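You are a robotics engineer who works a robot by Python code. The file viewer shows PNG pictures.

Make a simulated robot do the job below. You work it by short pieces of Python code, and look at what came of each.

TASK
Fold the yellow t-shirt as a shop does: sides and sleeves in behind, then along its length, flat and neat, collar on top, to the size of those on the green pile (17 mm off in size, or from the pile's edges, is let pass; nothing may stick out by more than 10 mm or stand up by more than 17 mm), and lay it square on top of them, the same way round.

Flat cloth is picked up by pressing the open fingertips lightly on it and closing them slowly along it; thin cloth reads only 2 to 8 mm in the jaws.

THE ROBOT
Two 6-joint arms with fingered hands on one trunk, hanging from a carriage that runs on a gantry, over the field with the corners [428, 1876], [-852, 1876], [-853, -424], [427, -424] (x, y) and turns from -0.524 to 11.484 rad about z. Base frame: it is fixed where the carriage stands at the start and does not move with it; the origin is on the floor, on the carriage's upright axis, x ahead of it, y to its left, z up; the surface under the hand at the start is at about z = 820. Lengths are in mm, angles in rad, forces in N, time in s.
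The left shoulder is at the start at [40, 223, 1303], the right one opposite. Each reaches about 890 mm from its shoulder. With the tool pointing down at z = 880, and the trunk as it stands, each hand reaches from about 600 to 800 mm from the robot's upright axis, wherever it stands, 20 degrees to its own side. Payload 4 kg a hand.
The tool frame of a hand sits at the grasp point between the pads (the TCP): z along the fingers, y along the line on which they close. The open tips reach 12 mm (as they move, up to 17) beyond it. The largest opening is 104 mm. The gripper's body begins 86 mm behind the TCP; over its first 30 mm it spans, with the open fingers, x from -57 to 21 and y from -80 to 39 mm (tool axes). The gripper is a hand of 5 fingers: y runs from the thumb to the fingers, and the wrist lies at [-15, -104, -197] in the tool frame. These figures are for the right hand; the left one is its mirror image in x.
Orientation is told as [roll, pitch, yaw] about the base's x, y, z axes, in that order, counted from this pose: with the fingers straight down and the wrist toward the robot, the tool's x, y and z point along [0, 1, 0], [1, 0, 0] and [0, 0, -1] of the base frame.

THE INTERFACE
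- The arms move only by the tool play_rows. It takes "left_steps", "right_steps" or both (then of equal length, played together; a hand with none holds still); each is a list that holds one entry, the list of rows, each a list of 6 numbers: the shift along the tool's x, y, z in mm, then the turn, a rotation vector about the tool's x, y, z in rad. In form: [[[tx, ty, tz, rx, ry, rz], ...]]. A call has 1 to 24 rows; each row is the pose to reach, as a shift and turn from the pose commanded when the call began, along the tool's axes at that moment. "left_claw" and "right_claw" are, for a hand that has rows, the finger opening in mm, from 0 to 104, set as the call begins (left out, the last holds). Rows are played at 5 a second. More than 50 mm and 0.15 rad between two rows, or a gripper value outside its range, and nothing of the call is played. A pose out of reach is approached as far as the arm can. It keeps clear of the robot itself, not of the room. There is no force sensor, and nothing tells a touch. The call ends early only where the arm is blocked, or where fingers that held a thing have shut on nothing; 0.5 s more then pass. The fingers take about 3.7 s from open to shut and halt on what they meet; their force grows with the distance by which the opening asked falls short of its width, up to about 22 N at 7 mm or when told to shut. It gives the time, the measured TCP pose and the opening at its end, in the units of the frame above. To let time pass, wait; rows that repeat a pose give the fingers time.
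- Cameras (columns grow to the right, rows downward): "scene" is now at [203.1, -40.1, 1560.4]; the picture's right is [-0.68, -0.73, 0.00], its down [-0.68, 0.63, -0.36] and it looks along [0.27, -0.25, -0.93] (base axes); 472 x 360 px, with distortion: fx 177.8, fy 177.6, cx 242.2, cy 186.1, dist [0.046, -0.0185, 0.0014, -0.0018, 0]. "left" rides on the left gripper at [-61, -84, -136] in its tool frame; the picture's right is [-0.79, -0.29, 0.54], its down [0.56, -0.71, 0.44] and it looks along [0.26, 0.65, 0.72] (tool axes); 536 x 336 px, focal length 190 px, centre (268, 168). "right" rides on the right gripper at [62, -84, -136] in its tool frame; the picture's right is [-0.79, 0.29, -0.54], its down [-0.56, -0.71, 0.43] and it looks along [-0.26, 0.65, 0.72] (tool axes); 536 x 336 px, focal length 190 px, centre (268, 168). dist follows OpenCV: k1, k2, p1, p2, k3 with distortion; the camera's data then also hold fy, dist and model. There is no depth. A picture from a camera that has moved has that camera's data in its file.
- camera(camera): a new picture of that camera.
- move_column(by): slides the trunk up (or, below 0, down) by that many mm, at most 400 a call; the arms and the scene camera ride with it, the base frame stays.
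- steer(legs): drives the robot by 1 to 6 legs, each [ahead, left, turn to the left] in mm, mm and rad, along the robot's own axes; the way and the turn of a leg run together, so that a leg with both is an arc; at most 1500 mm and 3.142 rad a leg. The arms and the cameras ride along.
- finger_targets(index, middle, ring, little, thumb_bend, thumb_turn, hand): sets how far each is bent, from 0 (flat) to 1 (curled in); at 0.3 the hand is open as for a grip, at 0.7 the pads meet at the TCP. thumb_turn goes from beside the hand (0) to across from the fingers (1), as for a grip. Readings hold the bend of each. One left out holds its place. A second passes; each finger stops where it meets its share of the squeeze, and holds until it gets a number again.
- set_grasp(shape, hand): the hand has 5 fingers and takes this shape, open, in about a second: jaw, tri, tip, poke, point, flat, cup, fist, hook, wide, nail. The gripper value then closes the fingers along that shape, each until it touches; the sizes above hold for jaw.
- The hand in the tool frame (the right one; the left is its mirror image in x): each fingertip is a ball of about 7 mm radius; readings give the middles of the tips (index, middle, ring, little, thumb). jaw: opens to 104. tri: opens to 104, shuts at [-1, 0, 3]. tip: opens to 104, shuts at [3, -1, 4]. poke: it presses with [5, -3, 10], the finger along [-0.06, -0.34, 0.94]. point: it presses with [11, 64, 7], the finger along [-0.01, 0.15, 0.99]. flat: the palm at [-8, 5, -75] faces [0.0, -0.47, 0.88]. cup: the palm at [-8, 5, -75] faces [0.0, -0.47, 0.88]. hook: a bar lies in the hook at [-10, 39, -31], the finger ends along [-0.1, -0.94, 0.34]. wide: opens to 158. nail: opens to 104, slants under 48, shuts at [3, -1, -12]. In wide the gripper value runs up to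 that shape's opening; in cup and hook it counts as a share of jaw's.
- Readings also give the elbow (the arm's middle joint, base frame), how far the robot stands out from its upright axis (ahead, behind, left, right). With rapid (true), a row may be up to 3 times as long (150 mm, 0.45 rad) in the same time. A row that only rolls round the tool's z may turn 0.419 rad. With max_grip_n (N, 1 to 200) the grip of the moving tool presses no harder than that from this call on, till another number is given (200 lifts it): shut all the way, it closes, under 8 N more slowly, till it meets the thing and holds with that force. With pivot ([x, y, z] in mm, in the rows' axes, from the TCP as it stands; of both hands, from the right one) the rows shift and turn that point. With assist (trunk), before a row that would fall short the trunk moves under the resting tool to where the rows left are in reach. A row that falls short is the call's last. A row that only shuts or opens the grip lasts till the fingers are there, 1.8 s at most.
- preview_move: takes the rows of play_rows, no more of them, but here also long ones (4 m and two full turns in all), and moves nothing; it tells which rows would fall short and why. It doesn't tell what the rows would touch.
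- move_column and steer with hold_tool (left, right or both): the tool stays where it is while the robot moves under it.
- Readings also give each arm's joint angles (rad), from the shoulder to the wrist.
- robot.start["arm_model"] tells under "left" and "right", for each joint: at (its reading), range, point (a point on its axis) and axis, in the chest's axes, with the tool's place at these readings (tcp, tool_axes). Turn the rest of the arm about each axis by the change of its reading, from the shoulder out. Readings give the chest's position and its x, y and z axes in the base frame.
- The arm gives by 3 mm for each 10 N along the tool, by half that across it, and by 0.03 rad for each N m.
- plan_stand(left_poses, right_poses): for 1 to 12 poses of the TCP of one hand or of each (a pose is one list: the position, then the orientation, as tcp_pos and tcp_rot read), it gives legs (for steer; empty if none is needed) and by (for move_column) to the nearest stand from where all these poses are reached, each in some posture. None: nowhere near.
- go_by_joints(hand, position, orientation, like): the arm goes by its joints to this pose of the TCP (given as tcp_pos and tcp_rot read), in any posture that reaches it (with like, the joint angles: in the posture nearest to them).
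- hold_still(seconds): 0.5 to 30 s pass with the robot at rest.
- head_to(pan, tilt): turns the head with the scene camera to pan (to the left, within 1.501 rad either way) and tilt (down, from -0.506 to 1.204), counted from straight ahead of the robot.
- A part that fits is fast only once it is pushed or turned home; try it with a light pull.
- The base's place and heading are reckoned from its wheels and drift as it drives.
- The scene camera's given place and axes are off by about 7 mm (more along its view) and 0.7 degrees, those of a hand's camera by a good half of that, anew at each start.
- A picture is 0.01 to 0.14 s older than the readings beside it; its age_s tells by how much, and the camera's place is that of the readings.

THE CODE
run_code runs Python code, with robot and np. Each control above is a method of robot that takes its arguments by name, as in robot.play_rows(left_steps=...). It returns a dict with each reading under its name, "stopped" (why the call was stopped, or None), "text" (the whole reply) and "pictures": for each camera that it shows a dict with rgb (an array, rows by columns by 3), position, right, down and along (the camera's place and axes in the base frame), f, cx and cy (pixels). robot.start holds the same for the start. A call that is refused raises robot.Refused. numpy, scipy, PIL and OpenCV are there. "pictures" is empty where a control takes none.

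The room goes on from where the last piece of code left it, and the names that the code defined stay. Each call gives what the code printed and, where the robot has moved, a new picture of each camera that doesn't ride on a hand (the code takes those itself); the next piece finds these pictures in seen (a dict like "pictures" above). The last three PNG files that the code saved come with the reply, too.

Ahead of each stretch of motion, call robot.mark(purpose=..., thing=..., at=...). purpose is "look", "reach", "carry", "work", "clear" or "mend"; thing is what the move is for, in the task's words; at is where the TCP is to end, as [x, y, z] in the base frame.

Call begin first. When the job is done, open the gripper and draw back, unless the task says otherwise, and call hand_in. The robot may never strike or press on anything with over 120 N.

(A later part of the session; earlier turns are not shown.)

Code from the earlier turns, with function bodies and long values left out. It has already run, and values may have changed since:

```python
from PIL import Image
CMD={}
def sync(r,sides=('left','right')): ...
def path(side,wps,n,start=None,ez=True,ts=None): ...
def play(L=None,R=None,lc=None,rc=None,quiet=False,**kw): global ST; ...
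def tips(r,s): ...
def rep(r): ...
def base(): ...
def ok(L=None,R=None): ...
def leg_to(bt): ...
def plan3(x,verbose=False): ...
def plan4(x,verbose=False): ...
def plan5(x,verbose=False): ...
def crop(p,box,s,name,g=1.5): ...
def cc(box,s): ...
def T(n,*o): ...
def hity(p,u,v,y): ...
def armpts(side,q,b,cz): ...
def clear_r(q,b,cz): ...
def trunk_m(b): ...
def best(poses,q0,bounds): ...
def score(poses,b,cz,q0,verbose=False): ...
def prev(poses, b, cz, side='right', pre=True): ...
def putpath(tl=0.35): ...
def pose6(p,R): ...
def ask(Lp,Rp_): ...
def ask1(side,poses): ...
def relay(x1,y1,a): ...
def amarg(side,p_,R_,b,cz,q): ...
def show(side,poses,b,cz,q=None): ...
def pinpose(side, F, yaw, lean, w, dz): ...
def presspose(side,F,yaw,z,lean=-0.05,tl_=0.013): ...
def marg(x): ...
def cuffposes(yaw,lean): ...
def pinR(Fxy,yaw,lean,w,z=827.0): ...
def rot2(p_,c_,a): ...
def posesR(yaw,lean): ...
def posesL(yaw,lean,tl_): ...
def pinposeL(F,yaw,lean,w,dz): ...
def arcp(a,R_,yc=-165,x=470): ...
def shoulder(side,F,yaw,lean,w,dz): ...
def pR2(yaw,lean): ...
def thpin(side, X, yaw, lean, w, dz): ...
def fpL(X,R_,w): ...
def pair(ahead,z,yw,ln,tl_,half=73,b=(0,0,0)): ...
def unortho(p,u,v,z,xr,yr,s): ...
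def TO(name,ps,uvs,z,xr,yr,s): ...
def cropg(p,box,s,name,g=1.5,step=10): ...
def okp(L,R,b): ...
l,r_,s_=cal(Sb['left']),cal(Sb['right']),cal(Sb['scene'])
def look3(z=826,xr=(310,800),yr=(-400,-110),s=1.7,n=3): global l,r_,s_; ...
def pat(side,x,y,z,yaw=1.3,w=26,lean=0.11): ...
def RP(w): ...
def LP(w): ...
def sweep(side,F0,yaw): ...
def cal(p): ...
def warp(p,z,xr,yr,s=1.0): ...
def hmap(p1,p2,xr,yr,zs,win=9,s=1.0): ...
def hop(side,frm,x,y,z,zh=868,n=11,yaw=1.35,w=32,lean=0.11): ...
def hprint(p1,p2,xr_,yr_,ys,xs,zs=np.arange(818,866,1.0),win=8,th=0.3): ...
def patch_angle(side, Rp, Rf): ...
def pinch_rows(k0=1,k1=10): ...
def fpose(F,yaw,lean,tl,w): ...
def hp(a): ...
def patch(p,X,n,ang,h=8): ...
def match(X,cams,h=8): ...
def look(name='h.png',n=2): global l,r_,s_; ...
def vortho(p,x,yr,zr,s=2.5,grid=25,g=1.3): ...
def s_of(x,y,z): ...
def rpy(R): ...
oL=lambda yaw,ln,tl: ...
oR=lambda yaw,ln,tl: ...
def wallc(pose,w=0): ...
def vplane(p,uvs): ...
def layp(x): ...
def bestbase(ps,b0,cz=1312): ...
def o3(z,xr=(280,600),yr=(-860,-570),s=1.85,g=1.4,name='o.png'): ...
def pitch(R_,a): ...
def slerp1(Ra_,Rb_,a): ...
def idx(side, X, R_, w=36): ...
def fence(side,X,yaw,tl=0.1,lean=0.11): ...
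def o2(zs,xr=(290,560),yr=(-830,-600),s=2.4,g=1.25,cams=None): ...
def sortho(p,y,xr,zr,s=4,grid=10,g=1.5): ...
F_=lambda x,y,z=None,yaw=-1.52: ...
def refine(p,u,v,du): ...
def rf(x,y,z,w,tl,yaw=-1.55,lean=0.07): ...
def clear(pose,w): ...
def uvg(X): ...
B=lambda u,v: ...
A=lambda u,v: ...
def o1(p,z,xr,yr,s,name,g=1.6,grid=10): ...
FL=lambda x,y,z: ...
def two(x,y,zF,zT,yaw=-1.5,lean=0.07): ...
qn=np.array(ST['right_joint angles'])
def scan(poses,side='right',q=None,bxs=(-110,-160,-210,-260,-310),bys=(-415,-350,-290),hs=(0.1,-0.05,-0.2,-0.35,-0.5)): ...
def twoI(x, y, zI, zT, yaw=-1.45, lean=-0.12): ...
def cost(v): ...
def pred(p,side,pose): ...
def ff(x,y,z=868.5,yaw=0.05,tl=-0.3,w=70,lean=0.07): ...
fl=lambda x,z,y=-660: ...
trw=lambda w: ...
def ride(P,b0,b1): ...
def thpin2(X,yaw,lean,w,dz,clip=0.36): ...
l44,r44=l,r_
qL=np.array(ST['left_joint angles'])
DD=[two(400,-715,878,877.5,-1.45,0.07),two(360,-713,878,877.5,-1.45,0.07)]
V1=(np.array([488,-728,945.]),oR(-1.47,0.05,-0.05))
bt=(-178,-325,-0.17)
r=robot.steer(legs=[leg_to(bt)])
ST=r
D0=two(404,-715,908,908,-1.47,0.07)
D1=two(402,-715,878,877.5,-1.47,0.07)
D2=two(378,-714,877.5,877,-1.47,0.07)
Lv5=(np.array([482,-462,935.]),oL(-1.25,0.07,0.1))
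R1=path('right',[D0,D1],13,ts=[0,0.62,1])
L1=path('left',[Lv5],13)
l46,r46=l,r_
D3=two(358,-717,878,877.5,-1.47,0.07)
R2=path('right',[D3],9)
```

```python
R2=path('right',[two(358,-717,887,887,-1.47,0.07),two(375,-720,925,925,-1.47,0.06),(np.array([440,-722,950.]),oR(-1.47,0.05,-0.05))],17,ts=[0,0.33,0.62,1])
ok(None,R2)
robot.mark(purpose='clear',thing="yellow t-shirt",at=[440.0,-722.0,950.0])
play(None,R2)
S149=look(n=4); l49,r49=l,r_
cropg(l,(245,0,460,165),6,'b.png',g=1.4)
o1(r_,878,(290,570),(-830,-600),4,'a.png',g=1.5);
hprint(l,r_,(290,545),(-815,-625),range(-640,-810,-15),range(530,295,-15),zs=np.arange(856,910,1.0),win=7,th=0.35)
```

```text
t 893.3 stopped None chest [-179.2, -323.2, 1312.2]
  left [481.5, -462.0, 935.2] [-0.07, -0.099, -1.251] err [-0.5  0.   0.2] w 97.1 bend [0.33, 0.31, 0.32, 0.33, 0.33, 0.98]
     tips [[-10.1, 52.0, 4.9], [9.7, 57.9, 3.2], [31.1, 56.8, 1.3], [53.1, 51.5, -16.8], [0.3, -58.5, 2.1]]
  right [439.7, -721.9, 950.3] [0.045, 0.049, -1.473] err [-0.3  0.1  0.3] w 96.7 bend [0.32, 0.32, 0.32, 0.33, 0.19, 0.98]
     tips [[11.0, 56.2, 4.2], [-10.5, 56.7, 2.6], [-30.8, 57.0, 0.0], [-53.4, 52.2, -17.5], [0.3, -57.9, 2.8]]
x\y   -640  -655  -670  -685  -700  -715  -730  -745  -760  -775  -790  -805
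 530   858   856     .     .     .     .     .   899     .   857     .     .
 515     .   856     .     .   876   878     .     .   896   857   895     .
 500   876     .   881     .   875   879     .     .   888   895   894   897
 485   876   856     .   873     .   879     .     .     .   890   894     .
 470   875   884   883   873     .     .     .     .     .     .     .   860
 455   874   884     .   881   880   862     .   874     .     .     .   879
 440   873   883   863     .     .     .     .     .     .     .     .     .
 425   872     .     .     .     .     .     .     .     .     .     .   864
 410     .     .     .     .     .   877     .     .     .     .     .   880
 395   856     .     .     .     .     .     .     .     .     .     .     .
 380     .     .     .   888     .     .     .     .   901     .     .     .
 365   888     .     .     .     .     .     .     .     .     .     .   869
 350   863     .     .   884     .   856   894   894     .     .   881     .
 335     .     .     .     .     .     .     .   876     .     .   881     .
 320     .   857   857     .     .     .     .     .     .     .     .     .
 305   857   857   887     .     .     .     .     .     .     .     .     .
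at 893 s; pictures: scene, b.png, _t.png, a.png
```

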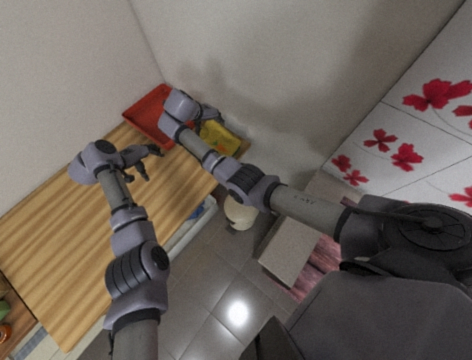

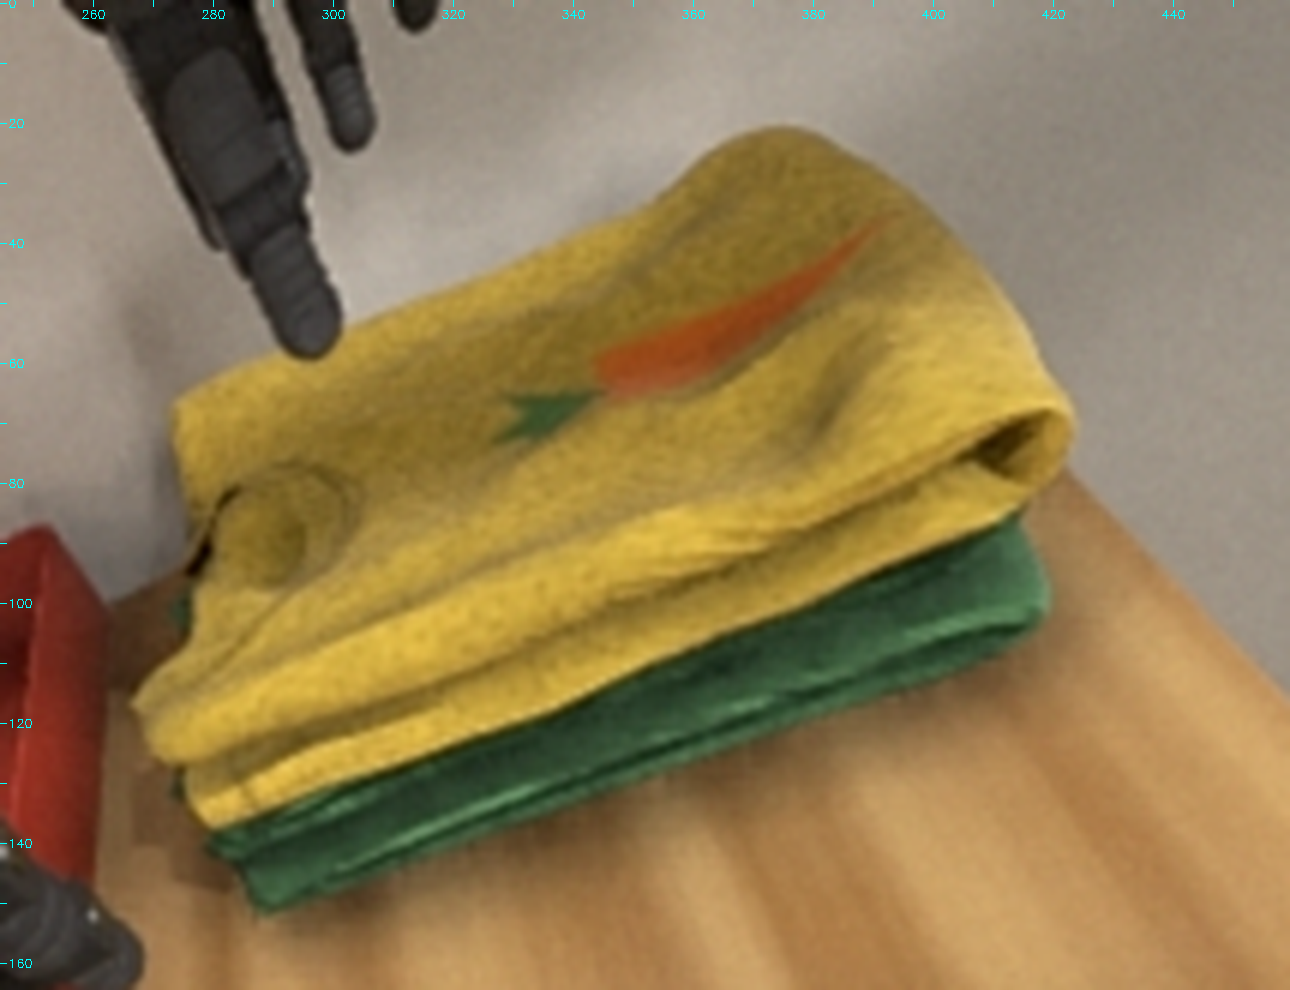

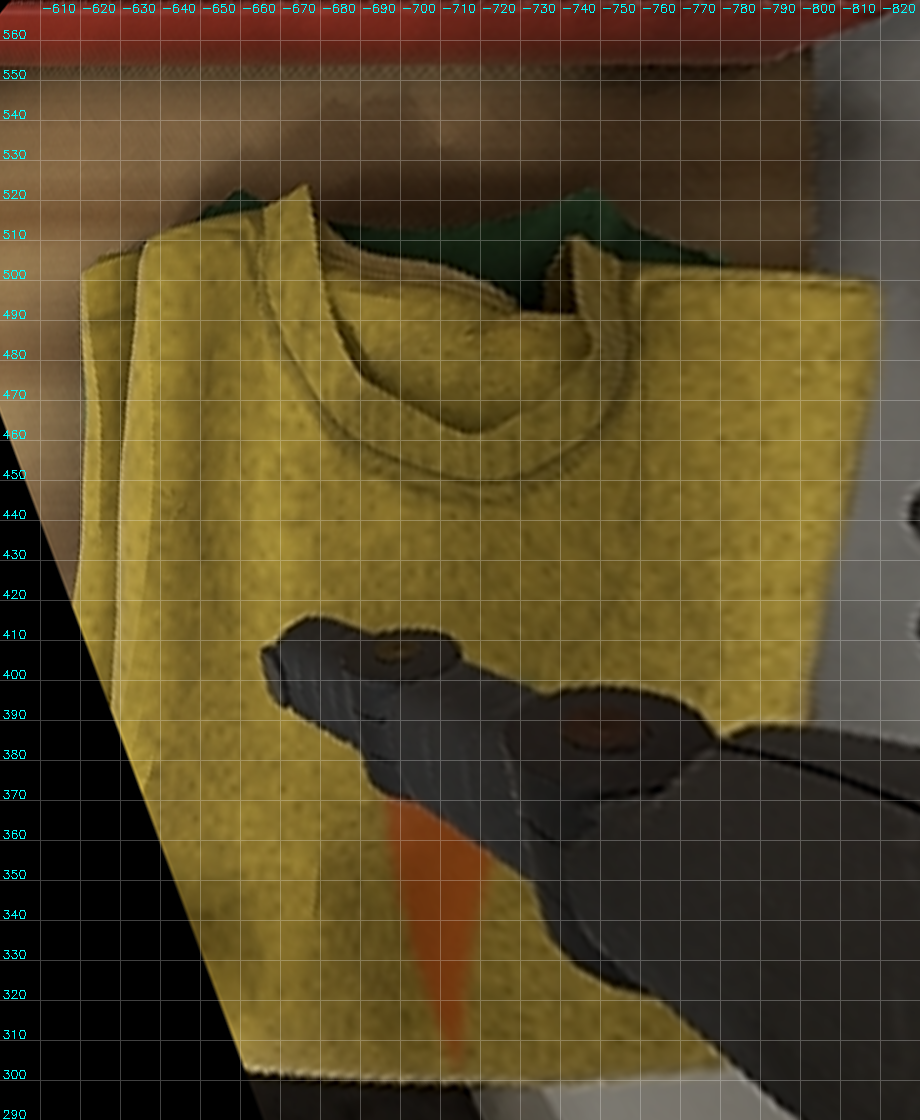

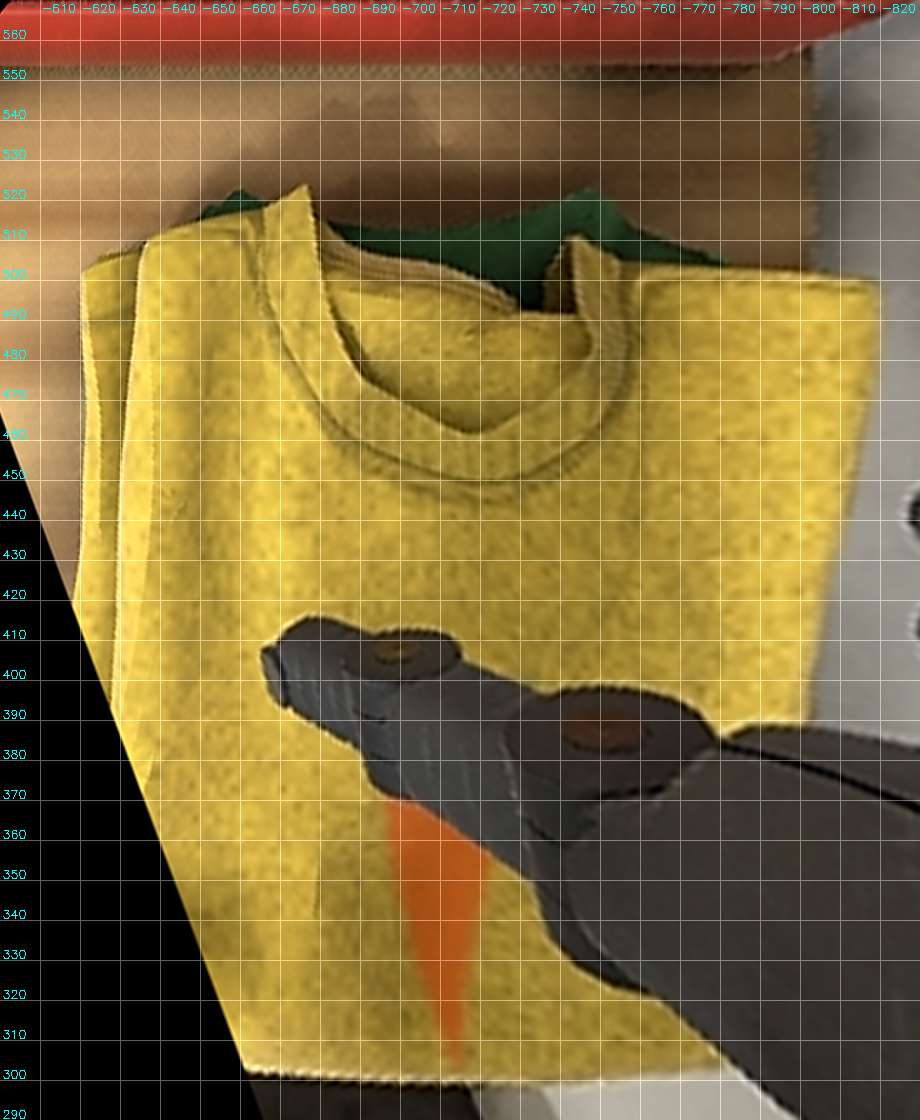

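```python
def lf(x,y,z,w,tl,yaw=-1.6,lean=0.05):
    R_=oL(yaw,lean,tl); return (np.array([x,y,z],float)-R_@np.array([10.0,w/2+7.0,4.0]),R_)
RS=[rf(476,-786,880,100,-0.21,-1.5,0.05),rf(494,-784,878,100,-0.21,-1.5,0.05)]
LS=[lf(488,-652,877,100,0.2),lf(488,-634,876,100,0.2)]
bb,m=bestbase(list(zip(LS,RS)),(-100,-400,-0.33)); print(bb,m)
show('right',RS,bb,1312,qn); show('left',LS,bb,1312,qL)
print(okp([LS[0]],[RS[0]],bb)[:260])
for tl in (0.3,0.4,0.5):
    for yw_ in (-1.6,-1.75):
        LS2=[lf(488,-652,877,50,tl,yw_),lf(488,-634,876,50,tl,yw_)]
        print(tl,yw_,np.round((LS2[0][0]+(trw(50)*[-1,1,1])@LS2[0][1].T)[4]),[round(amarg('left',*P,bb,1312,qL)[0]) for P in LS2],okp(LS2,RS,bb)[:150])
```

```text
(-111, -410, np.float64(-0.239)) 28.1
r [ 482. -731.  896.] [ 0.79 -0.28  0.    0.8  -0.62 -1.52  1.48] m 28 lim 0 elb [ 147. -606. 1101.] wr [ 453. -671. 1110.]
r [ 500. -729.  894.] [ 0.88 -0.27  0.    0.64 -0.61 -1.46  1.53] m 28 lim 1 elb [ 163. -611. 1123.] wr [ 471. -669. 1108.]
l [ 480. -595.  870.] [ 0.81 -0.28  0.    0.78  0.62 -1.33 -1.24] m 28 lim 0 elb [ 211. -357. 1105.] wr [ 509. -454. 1042.]
l [ 480. -577.  869.] [ 0.77 -0.26  0.    0.86  0.63 -1.38 -1.23] m 34 lim 0 elb [ 206. -347. 1094.] wr [ 509. -436. 1041.]
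OK
0.3 -1.6 [ 480. -590.  859.] [29, 37] OK
0.3 -1.75 [ 489. -589.  859.] [22, 1] left hand would fall short: row 1, 2 (row 1: the arm is stretched; short by 29.0 mm and 0.157 rad; the last pose is in reach with the trunk moved by -
0.4 -1.6 [ 480. -592.  853.] [31, 46] OK
0.4 -1.75 [ 489. -591.  853.] [-73, -48] left hand would fall short: row 1, 2 (row 1: the arm is stretched; short by 31.0 mm and 0.175 rad; the last pose is in reach with the trunk moved by -
0.5 -1.6 [ 480. -594.  847.] [16, 35] OK
0.5 -1.75 [ 488. -594.  847.] [-61, 26] left hand would fall short: row 1, 2 (row 1: the arm is stretched; short by 36.0 mm and 0.227 rad; the last pose is in reach with the trunk moved by -
at 893 s; pictures: scene
```

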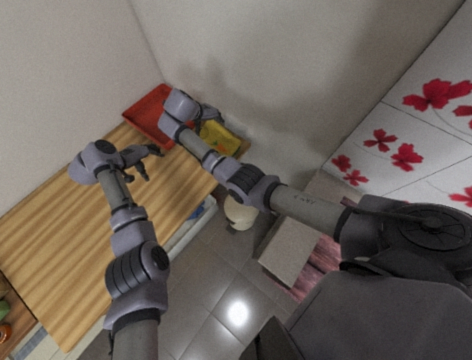

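```python
bt=(-111,-408,-0.24); b0=base()
for a in (0,0.5,1):
    b=tuple(np.array(b0)*(1-a)+np.array(bt)*a)
    print(np.round(b,2),round(amarg('right',*CMD['right'],b,1312,qn)[0]),round(amarg('left',*CMD['left'],b,1312,qL)[0]))
print(okp([CMD['left']],[CMD['right']],bt)[:300])
print(np.round(ride(CMD['left'],b0,bt)[0]),np.round(ride(CMD['right'],b0,bt)[0]))
```

```text
[-177.9  -325.2    -0.17] 56 23
[-144.45 -366.6    -0.21] 34 33
[-111.   -408.     -0.24] -30 41
right hand would fall short: row 1 (row 1: the arm would meet the robot's body; short by 22.0 mm and 0.017 rad; another posture of the arm reaches the last pose; with assist the robot looks for a place from which the rows are in reach)
[ 538. -588.  935.] [ 479. -845.  950.]
at 893 s; pictures: scene
```

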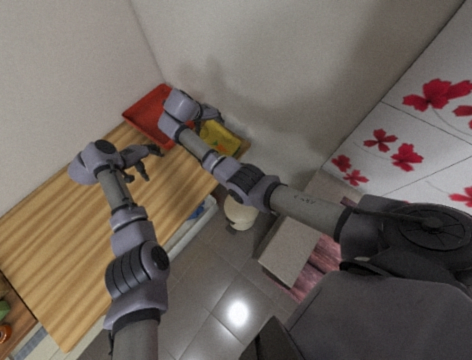

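```python
Rh=(np.array([462,-735,955.]),oR(-1.5,0.06,-0.21))
print([round(amarg('right',*Rh,tuple(np.array(b0)*(1-a)+np.array(bt)*a),1312,qn)[0]) for a in (0,0.5,1)],okp([CMD['left']],[Rh],bt)[:200])
R1=path('right',[Rh],6); ok(None,R1)
robot.mark(purpose='reach',thing="yellow t-shirt's shoulders",at=[float(v) for v in np.round(RS[0][0])])
play(None,R1,quiet=True)
r=robot.steer(legs=[leg_to(bt)],hold_tool='both'); ST=r; sync(r); rep(r); print(base())
La=lf(488,-655,915,100,0.2); Ra=rf(476,-786,925,100,-0.21,-1.5,0.05)
L1=path('left',[La],12); R1=path('right',[Ra],12); ok(L1,R1); play(L1,R1)
S150=look(n=4); l50,r50=l,r_
o1(r_,882,(290,570),(-830,-600),4,'a.png',g=1.5);
hprint(r49,r_,(400,545),(-825,-655),range(-665,-820,-10),range(525,415,-10),zs=np.arange(856,915,1.0),win=6,th=0.35)
```

```text
[21, 65, 18] OK
t 897.8 stopped None chest [-112.0, -405.4, 1312.2]
  left [481.8, -461.9, 935.1] [-0.07, -0.094, -1.255] err [0. 0. 0.] w 97.1 bend [0.33, 0.31, 0.32, 0.33, 0.33, 0.98]
     tips [[-10.1, 52.0, 4.9], [9.7, 57.9, 3.2], [31.1, 56.8, 1.3], [53.1, 51.5, -16.8], [0.3, -58.5, 2.1]]
  right [461.5, -735.0, 955.3] [0.065, 0.209, -1.504] err [0. 0. 0.] w 96.7 bend [0.32, 0.32, 0.32, 0.33, 0.19, 0.98]
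     tips [[11.0, 56.2, 4.2], [-10.5, 56.7, 2.6], [-30.8, 57.0, 0.0], [-53.4, 52.2, -17.5], [0.3, -57.9, 2.8]]
(-111.4, -404.9, -0.238)
t 900.7 stopped None chest [-112.0, -405.6, 1312.2]
  left [479.5, -598.1, 907.7] [-0.047, -0.201, -1.601] err [-0.4 -0.1 -0.4] w 97.1 bend [0.33, 0.31, 0.32, 0.33, 0.33, 0.98]
     tips [[-10.1, 52.0, 4.9], [9.7, 57.9, 3.2], [31.1, 56.8, 1.3], [53.1, 51.5, -16.8], [0.3, -58.5, 2.1]]
  right [481.9, -730.7, 941.6] [0.051, 0.211, -1.497] err [ 0.  -0.1  0.3] w 96.7 bend [0.32, 0.32, 0.32, 0.33, 0.19, 0.98]
     tips [[11.0, 56.2, 4.2], [-10.5, 56.7, 2.6], [-30.8, 57.0, 0.0], [-53.4, 52.2, -17.5], [0.3, -57.9, 2.8]]
x\y   -665  -675  -685  -695  -705  -715  -725  -735  -745  -755  -765  -775  -785  -795  -805  -815
 525   876   874   865   862   860     .     .     .   870   867     .   856   856   856     .     .
 515   878   875   864   864   865   867   868   872   871   870   880   880   884   856     .     .
 505     .   879   865   864   865   867   869   869   872   872   877   880   887   892     .     .
 495     .   882   882   875   866   868   870   869   869   876   878   880   887   891     .     .
 485     .   884   885   883   880   873   871   867   881   885   883   883   890     .     .     .
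 475   878   884   885   882   878   878   880   887   889   887   886   892   894     .     .     .
 465   883     .     .   879   877   877   880   884   885   885   888   892   893     .     .     .
 455     .     .   907     .   876   877   877   879   882   866     .     .     .     .     .   864
 445     .     .     .     .   874     .     .     .     .     .     .     .     .     .   876   864
 435   888     .     .     .     .     .     .     .     .     .     .     .     .     .     .   864
 425     .     .     .     .     .     .     .     .     .     .     .     .     .     .     .     .
at 901 s; pictures: scene, h.png, _t.png, a.png
```

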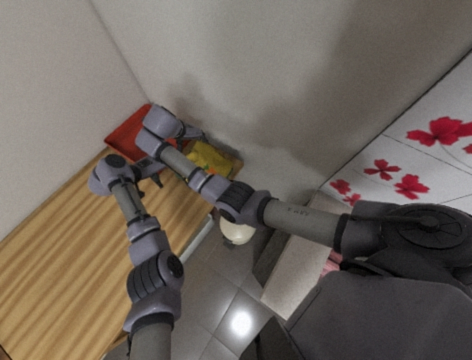

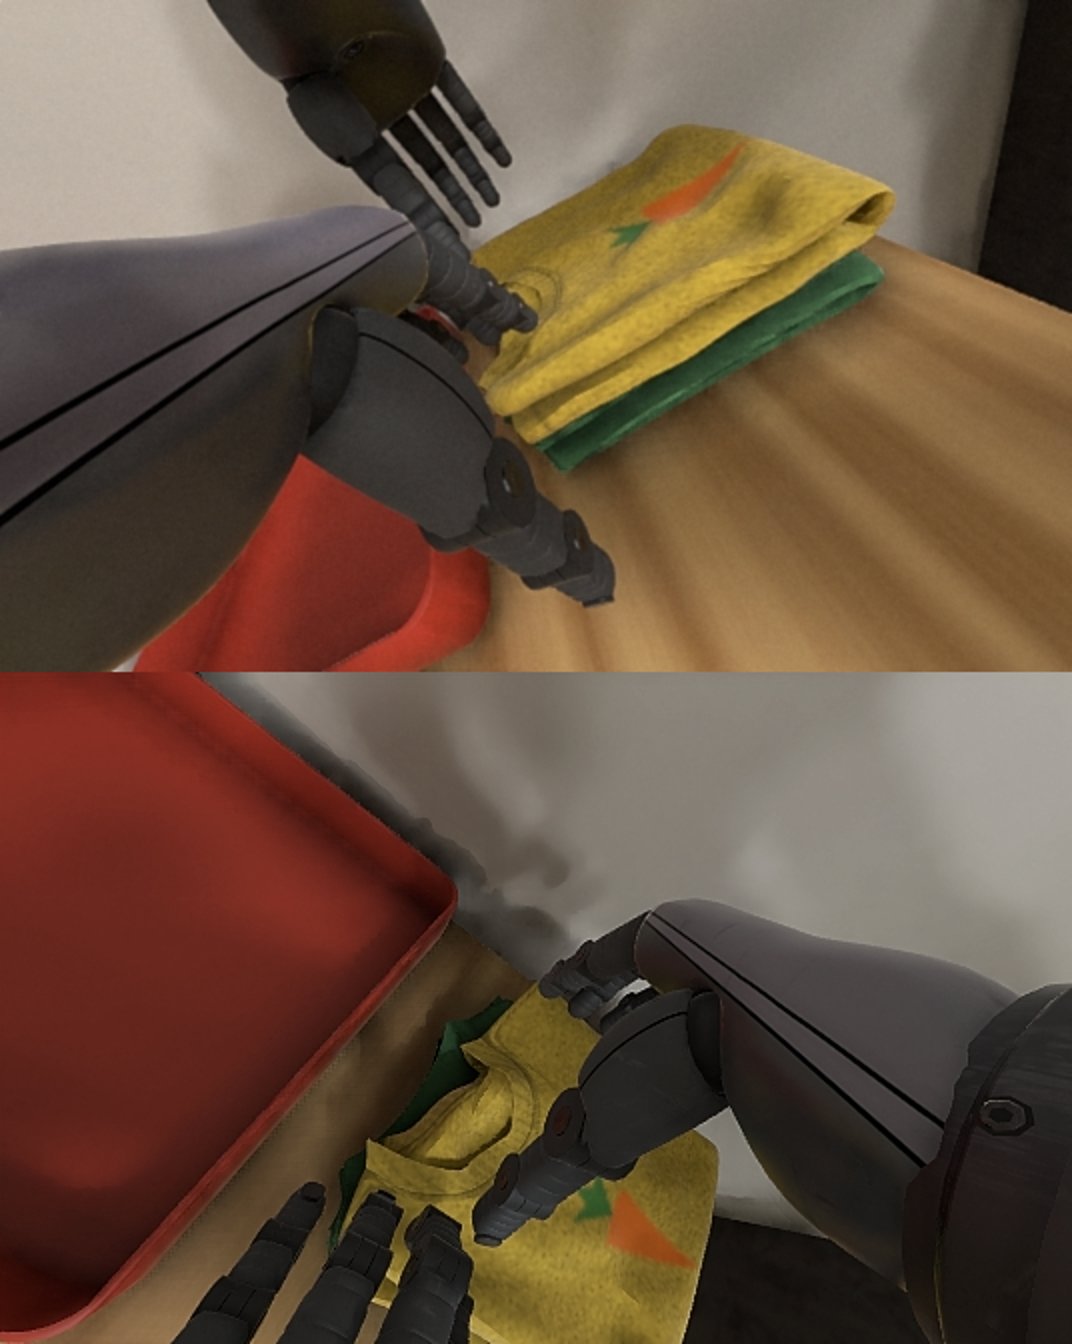

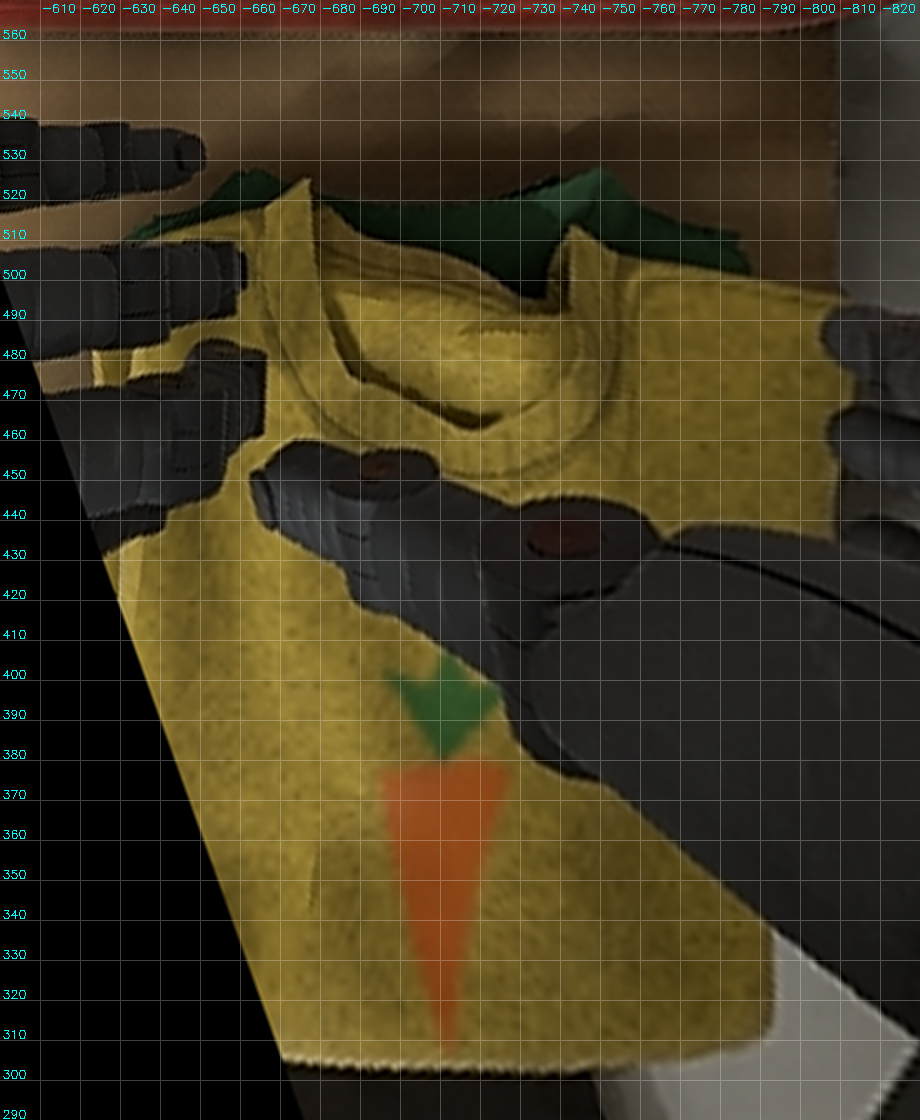

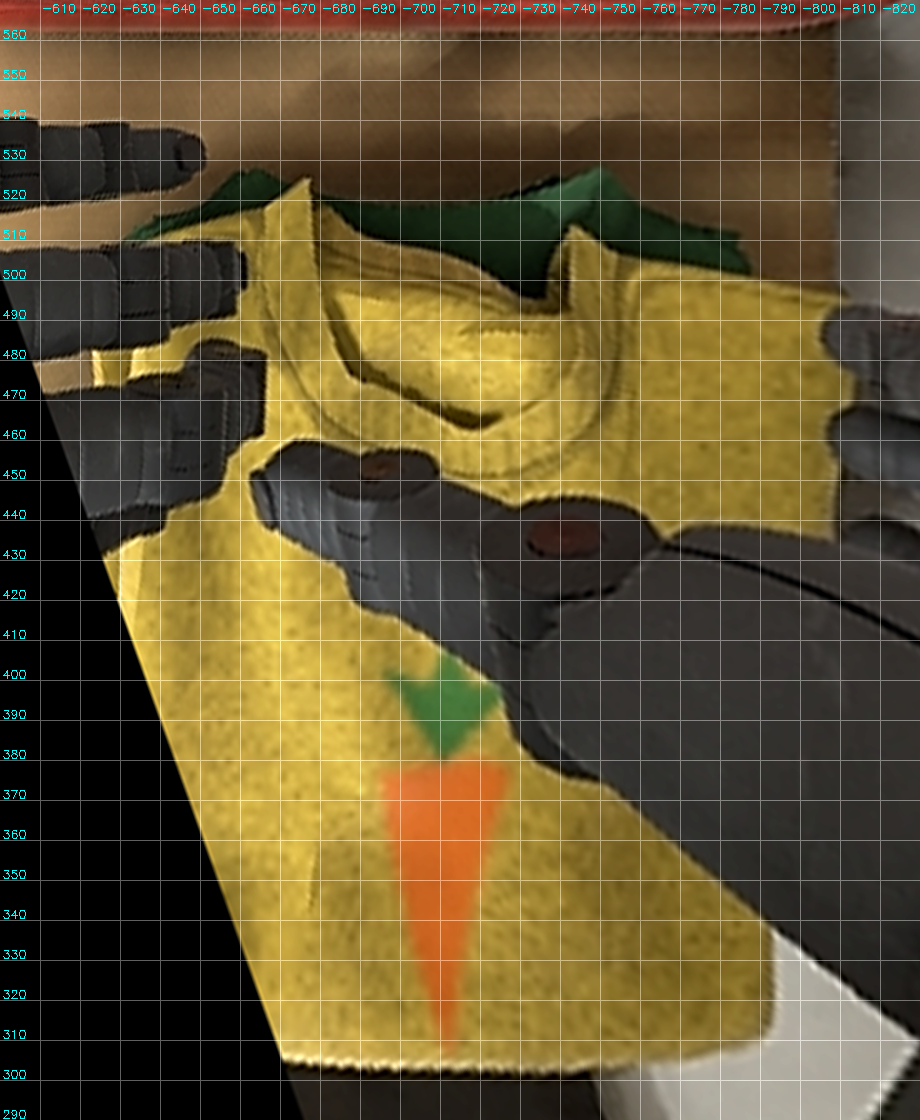

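```python
Lp0=lf(486,-653,877.5,100,0.2); Rp0=rf(470,-786,880,100,-0.21,-1.5,0.03)
Lp1=lf(487,-635,877,100,0.2); Rp1=rf(488,-786,879,100,-0.21,-1.5,0.03)
L1=path('left',[Lp0],8); R1=path('right',[Rp0],8)
L2=path('left',[Lp1],10,start=Lp0); R2=path('right',[Rp1],10,start=Rp0)
ok(L1+L2,R1+R2)
play(L1,R1); print(np.round(tips(ST,'left'),1)); print(np.round(tips(ST,'right'),1))
robot.mark(purpose='work',thing="yellow t-shirt's shoulders: smooth them",at=[float(v) for v in np.round(Rp1[0])])
play(L2,R2); print(np.round(tips(ST,'left'),1)); print(np.round(tips(ST,'right'),1))
S151=look(n=3); l51,r51=l,r_
o1(r_,876,(290,570),(-830,-600),4,'a.png',g=1.5);
```

```text
t 902.9 stopped None chest [-111.8, -405.6, 1312.2]
  left [478.1, -596.6, 870.8] [-0.047, -0.202, -1.599] err [ 0.2 -0.6  0.2] w 97.1 bend [0.32, 0.31, 0.32, 0.33, 0.33, 0.98]
     tips [[-10.8, 55.4, 4.1], [9.7, 57.9, 3.2], [31.1, 56.8, 1.3], [53.1, 51.5, -16.8], [0.3, -58.5, 2.1]]
  right [476.3, -731.0, 896.4] [0.03, 0.209, -1.503] err [ 0.3 -0.4  0.3] w 97.9 bend [0.32, 0.32, 0.32, 0.33, 0.19, 0.98]
     tips [[11.0, 56.2, 4.2], [-10.0, 56.6, 4.0], [-30.8, 57.0, 0.0], [-53.4, 52.2, -17.5], [0.3, -57.9, 2.8]]
[[ 465.6 -651.3  878.4]
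 [ 486.  -654.3  878.8]
 [ 507.5 -653.7  879.5]
 [ 530.6 -645.7  895.1]
 [ 479.9 -539.7  857. ]]
[[ 491.1 -784.3  881. ]
 [ 470.1 -786.   880.5]
 [ 449.3 -788.5  883.7]
 [ 426.2 -788.9  901.1]
 [ 472.8 -673.9  905.7]]
t 905.4 stopped None chest [-111.9, -405.7, 1312.2]
  left [478.8, -578.7, 870.4] [-0.045, -0.203, -1.599] err [-0.1 -0.7  0.3] w 99.5 bend [0.32, 0.32, 0.32, 0.33, 0.31, 0.98]
     tips [[-10.9, 57.3, 2.5], [9.4, 56.9, 4.0], [31.1, 56.8, 1.3], [53.1, 51.5, -16.8], [0.3, -58.5, 2.1]]
  right [494.0, -731.5, 895.8] [0.03, 0.209, -1.503] err [ 0.  -0.9  0.7] w 97.1 bend [0.32, 0.32, 0.32, 0.33, 0.19, 0.98]
     tips [[11.0, 56.2, 4.2], [-10.0, 56.6, 4.0], [-30.8, 57.0, 0.0], [-53.4, 52.2, -17.5], [0.3, -57.9, 2.8]]
[[ 466.2 -634.9  880. ]
 [ 486.4 -635.6  877.5]
 [ 508.2 -635.7  879.2]
 [ 531.2 -627.7  894.9]
 [ 480.6 -521.9  856.5]]
[[ 508.8 -784.8  880.4]
 [ 487.8 -786.5  879.9]
 [ 467.  -789.   883.1]
 [ 443.9 -789.4  900.5]
 [ 490.5 -674.4  905.1]]
at 906 s; pictures: scene, h.png, _t.png, a.png
```

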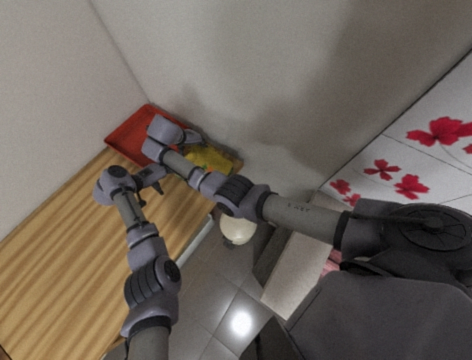

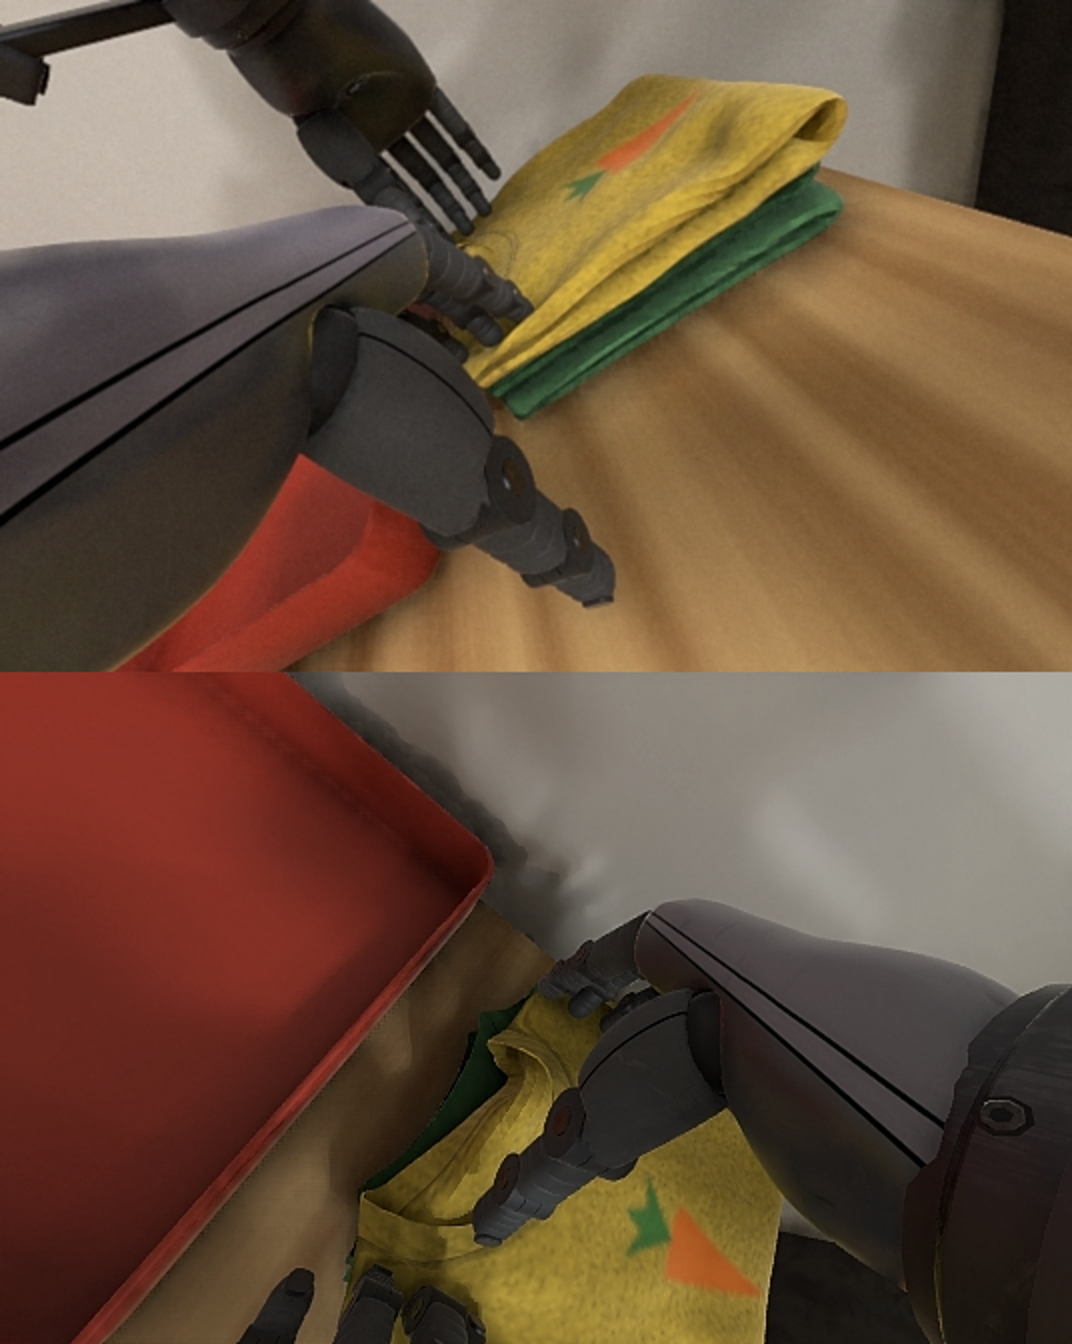

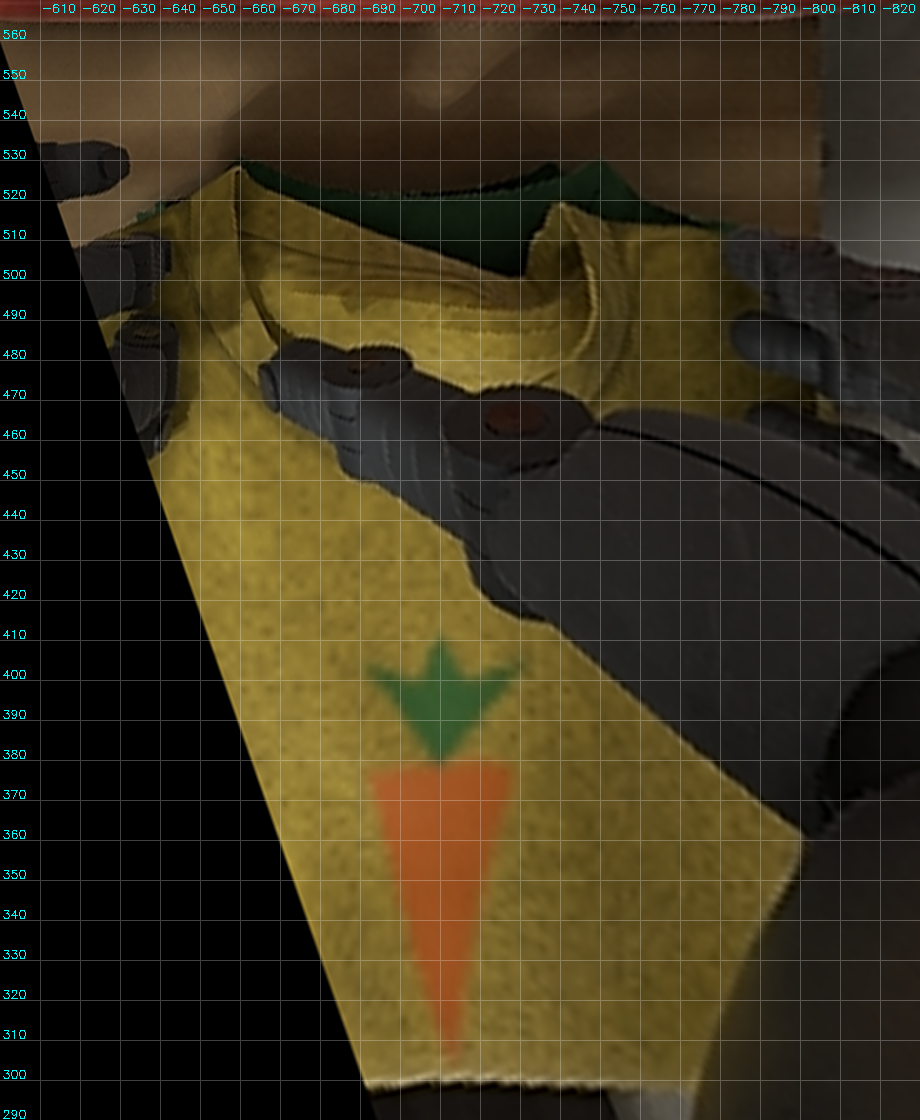

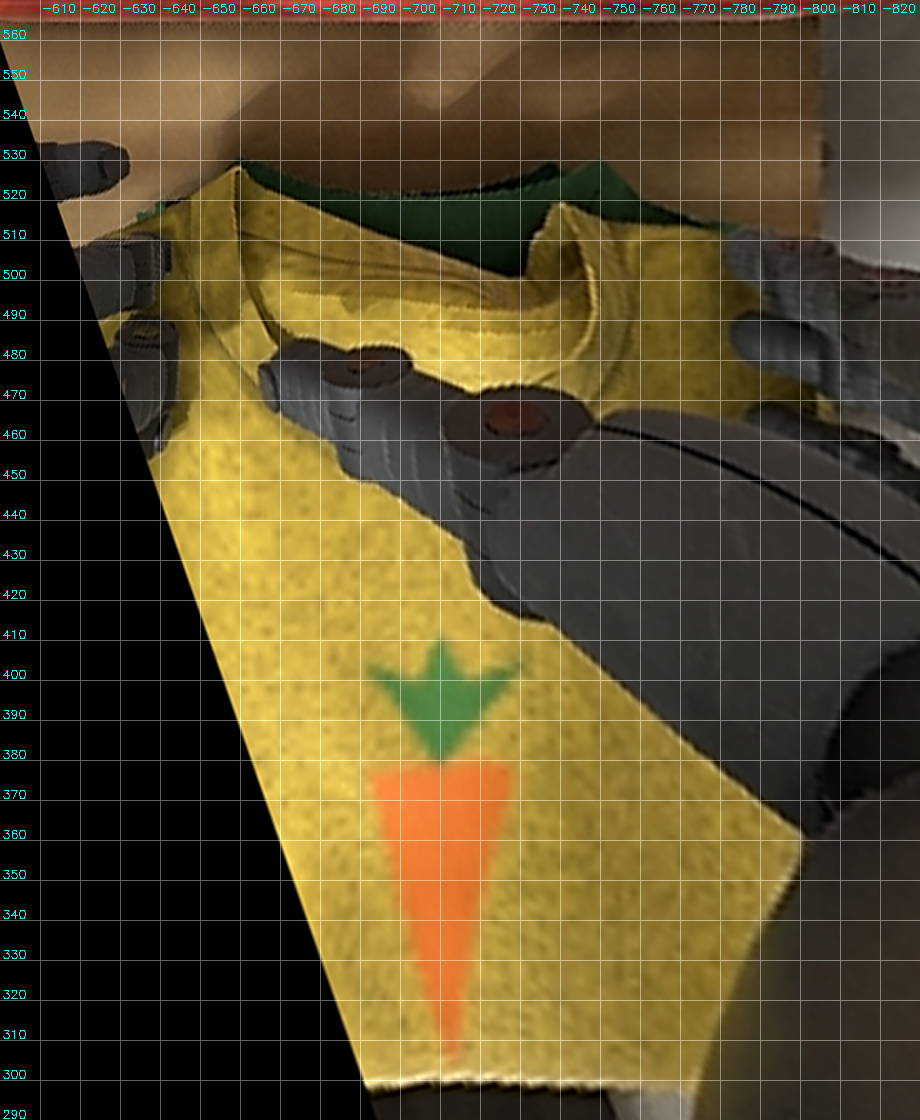

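```python
Rp2=rf(494,-792,878.5,100,-0.21,-1.5,0.03)
R1=path('right',[Rp2],6); ok(None,R1); play(None,R1,quiet=True)
robot.mark(purpose='clear',thing="yellow t-shirt",at=[470.0,-745.0,955.0])
L2=path('left',[lf(487,-635,890,100,0.2),lf(490,-600,930,100,0.15),(np.array([500,-505,945.]),oL(-1.42,0.07,0.1))],15,ts=[0,0.3,0.6,1])
R2=path('right',[rf(494,-792,893,100,-0.21,-1.5,0.03),(np.array([488,-745,965.]),oR(-1.52,0.05,-0.12))],15,ts=[0,0.35,1])
ok(L2,R2); play(L2,R2)
S152=look(n=4); l52,r52=l,r_
o1(r_,878,(290,570),(-830,-600),4,'a.png',g=1.5);
cropg(l,(240,30,470,200),6,'b.png',g=1.35)
hprint(l,r_,(290,545),(-815,-625),range(-640,-810,-15),range(530,295,-15),zs=np.arange(856,910,1.0),win=7,th=0.35)
```

```text
t 913.2 stopped None chest [-111.9, -405.6, 1312.2]
  left [500.3, -505.0, 945.0] [-0.072, -0.098, -1.419] err [0.3 0.  0. ] w 96.7 bend [0.31, 0.32, 0.32, 0.33, 0.33, 0.98]
     tips [[-11.1, 56.3, 3.3], [9.4, 56.9, 4.0], [31.1, 56.8, 1.3], [53.1, 51.5, -16.8], [0.3, -58.5, 2.1]]
  right [488.6, -745.1, 965.4] [0.052, 0.12, -1.524] err [ 0.6 -0.1  0.4] w 97.5 bend [0.32, 0.32, 0.31, 0.33, 0.19, 0.98]
     tips [[11.0, 56.2, 4.2], [-10.0, 56.6, 4.0], [-31.2, 56.9, 1.0], [-53.4, 52.2, -17.5], [0.3, -57.9, 2.8]]
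x\y   -640  -655  -670  -685  -700  -715  -730  -745  -760  -775  -790  -805
 530     .     .     .     .     .     .   859   857   875   892   890     .
 515     .     .     .   867   899   899     .     .     .   875   875   875
 500     .     .     .   866   871   876     .   881     .   878   876     .
 485     .   872   873     .   885   875     .   878   878     .     .   876
 470   864   884   872   902   884     .     .   874     .     .     .   876
 455   862     .     .   900     .     .     .     .     .     .     .     .
 440   860     .     .   867     .     .     .   861     .     .     .     .
 425   856     .     .     .     .     .     .     .     .     .     .     .
 410   875     .     .   883     .   861     .     .     .     .     .     .
 395     .     .     .   882   881     .     .     .     .     .     .     .
 380     .     .   892     .     .   875     .     .   869     .     .     .
 365     .   869   870     .     .     .     .     .     .   886     .     .
 350     .   870   894     .     .     .     .     .     .     .   863     .
 335     .     .   877     .     .     .     .     .     .     .   884   888
 320     .     .     .   890   890   888     .     .     .     .     .     .
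 305     .     .     .     .   889   888     .     .     .     .     .     .
at 913 s; pictures: scene, _t.png, a.png, b.png
```

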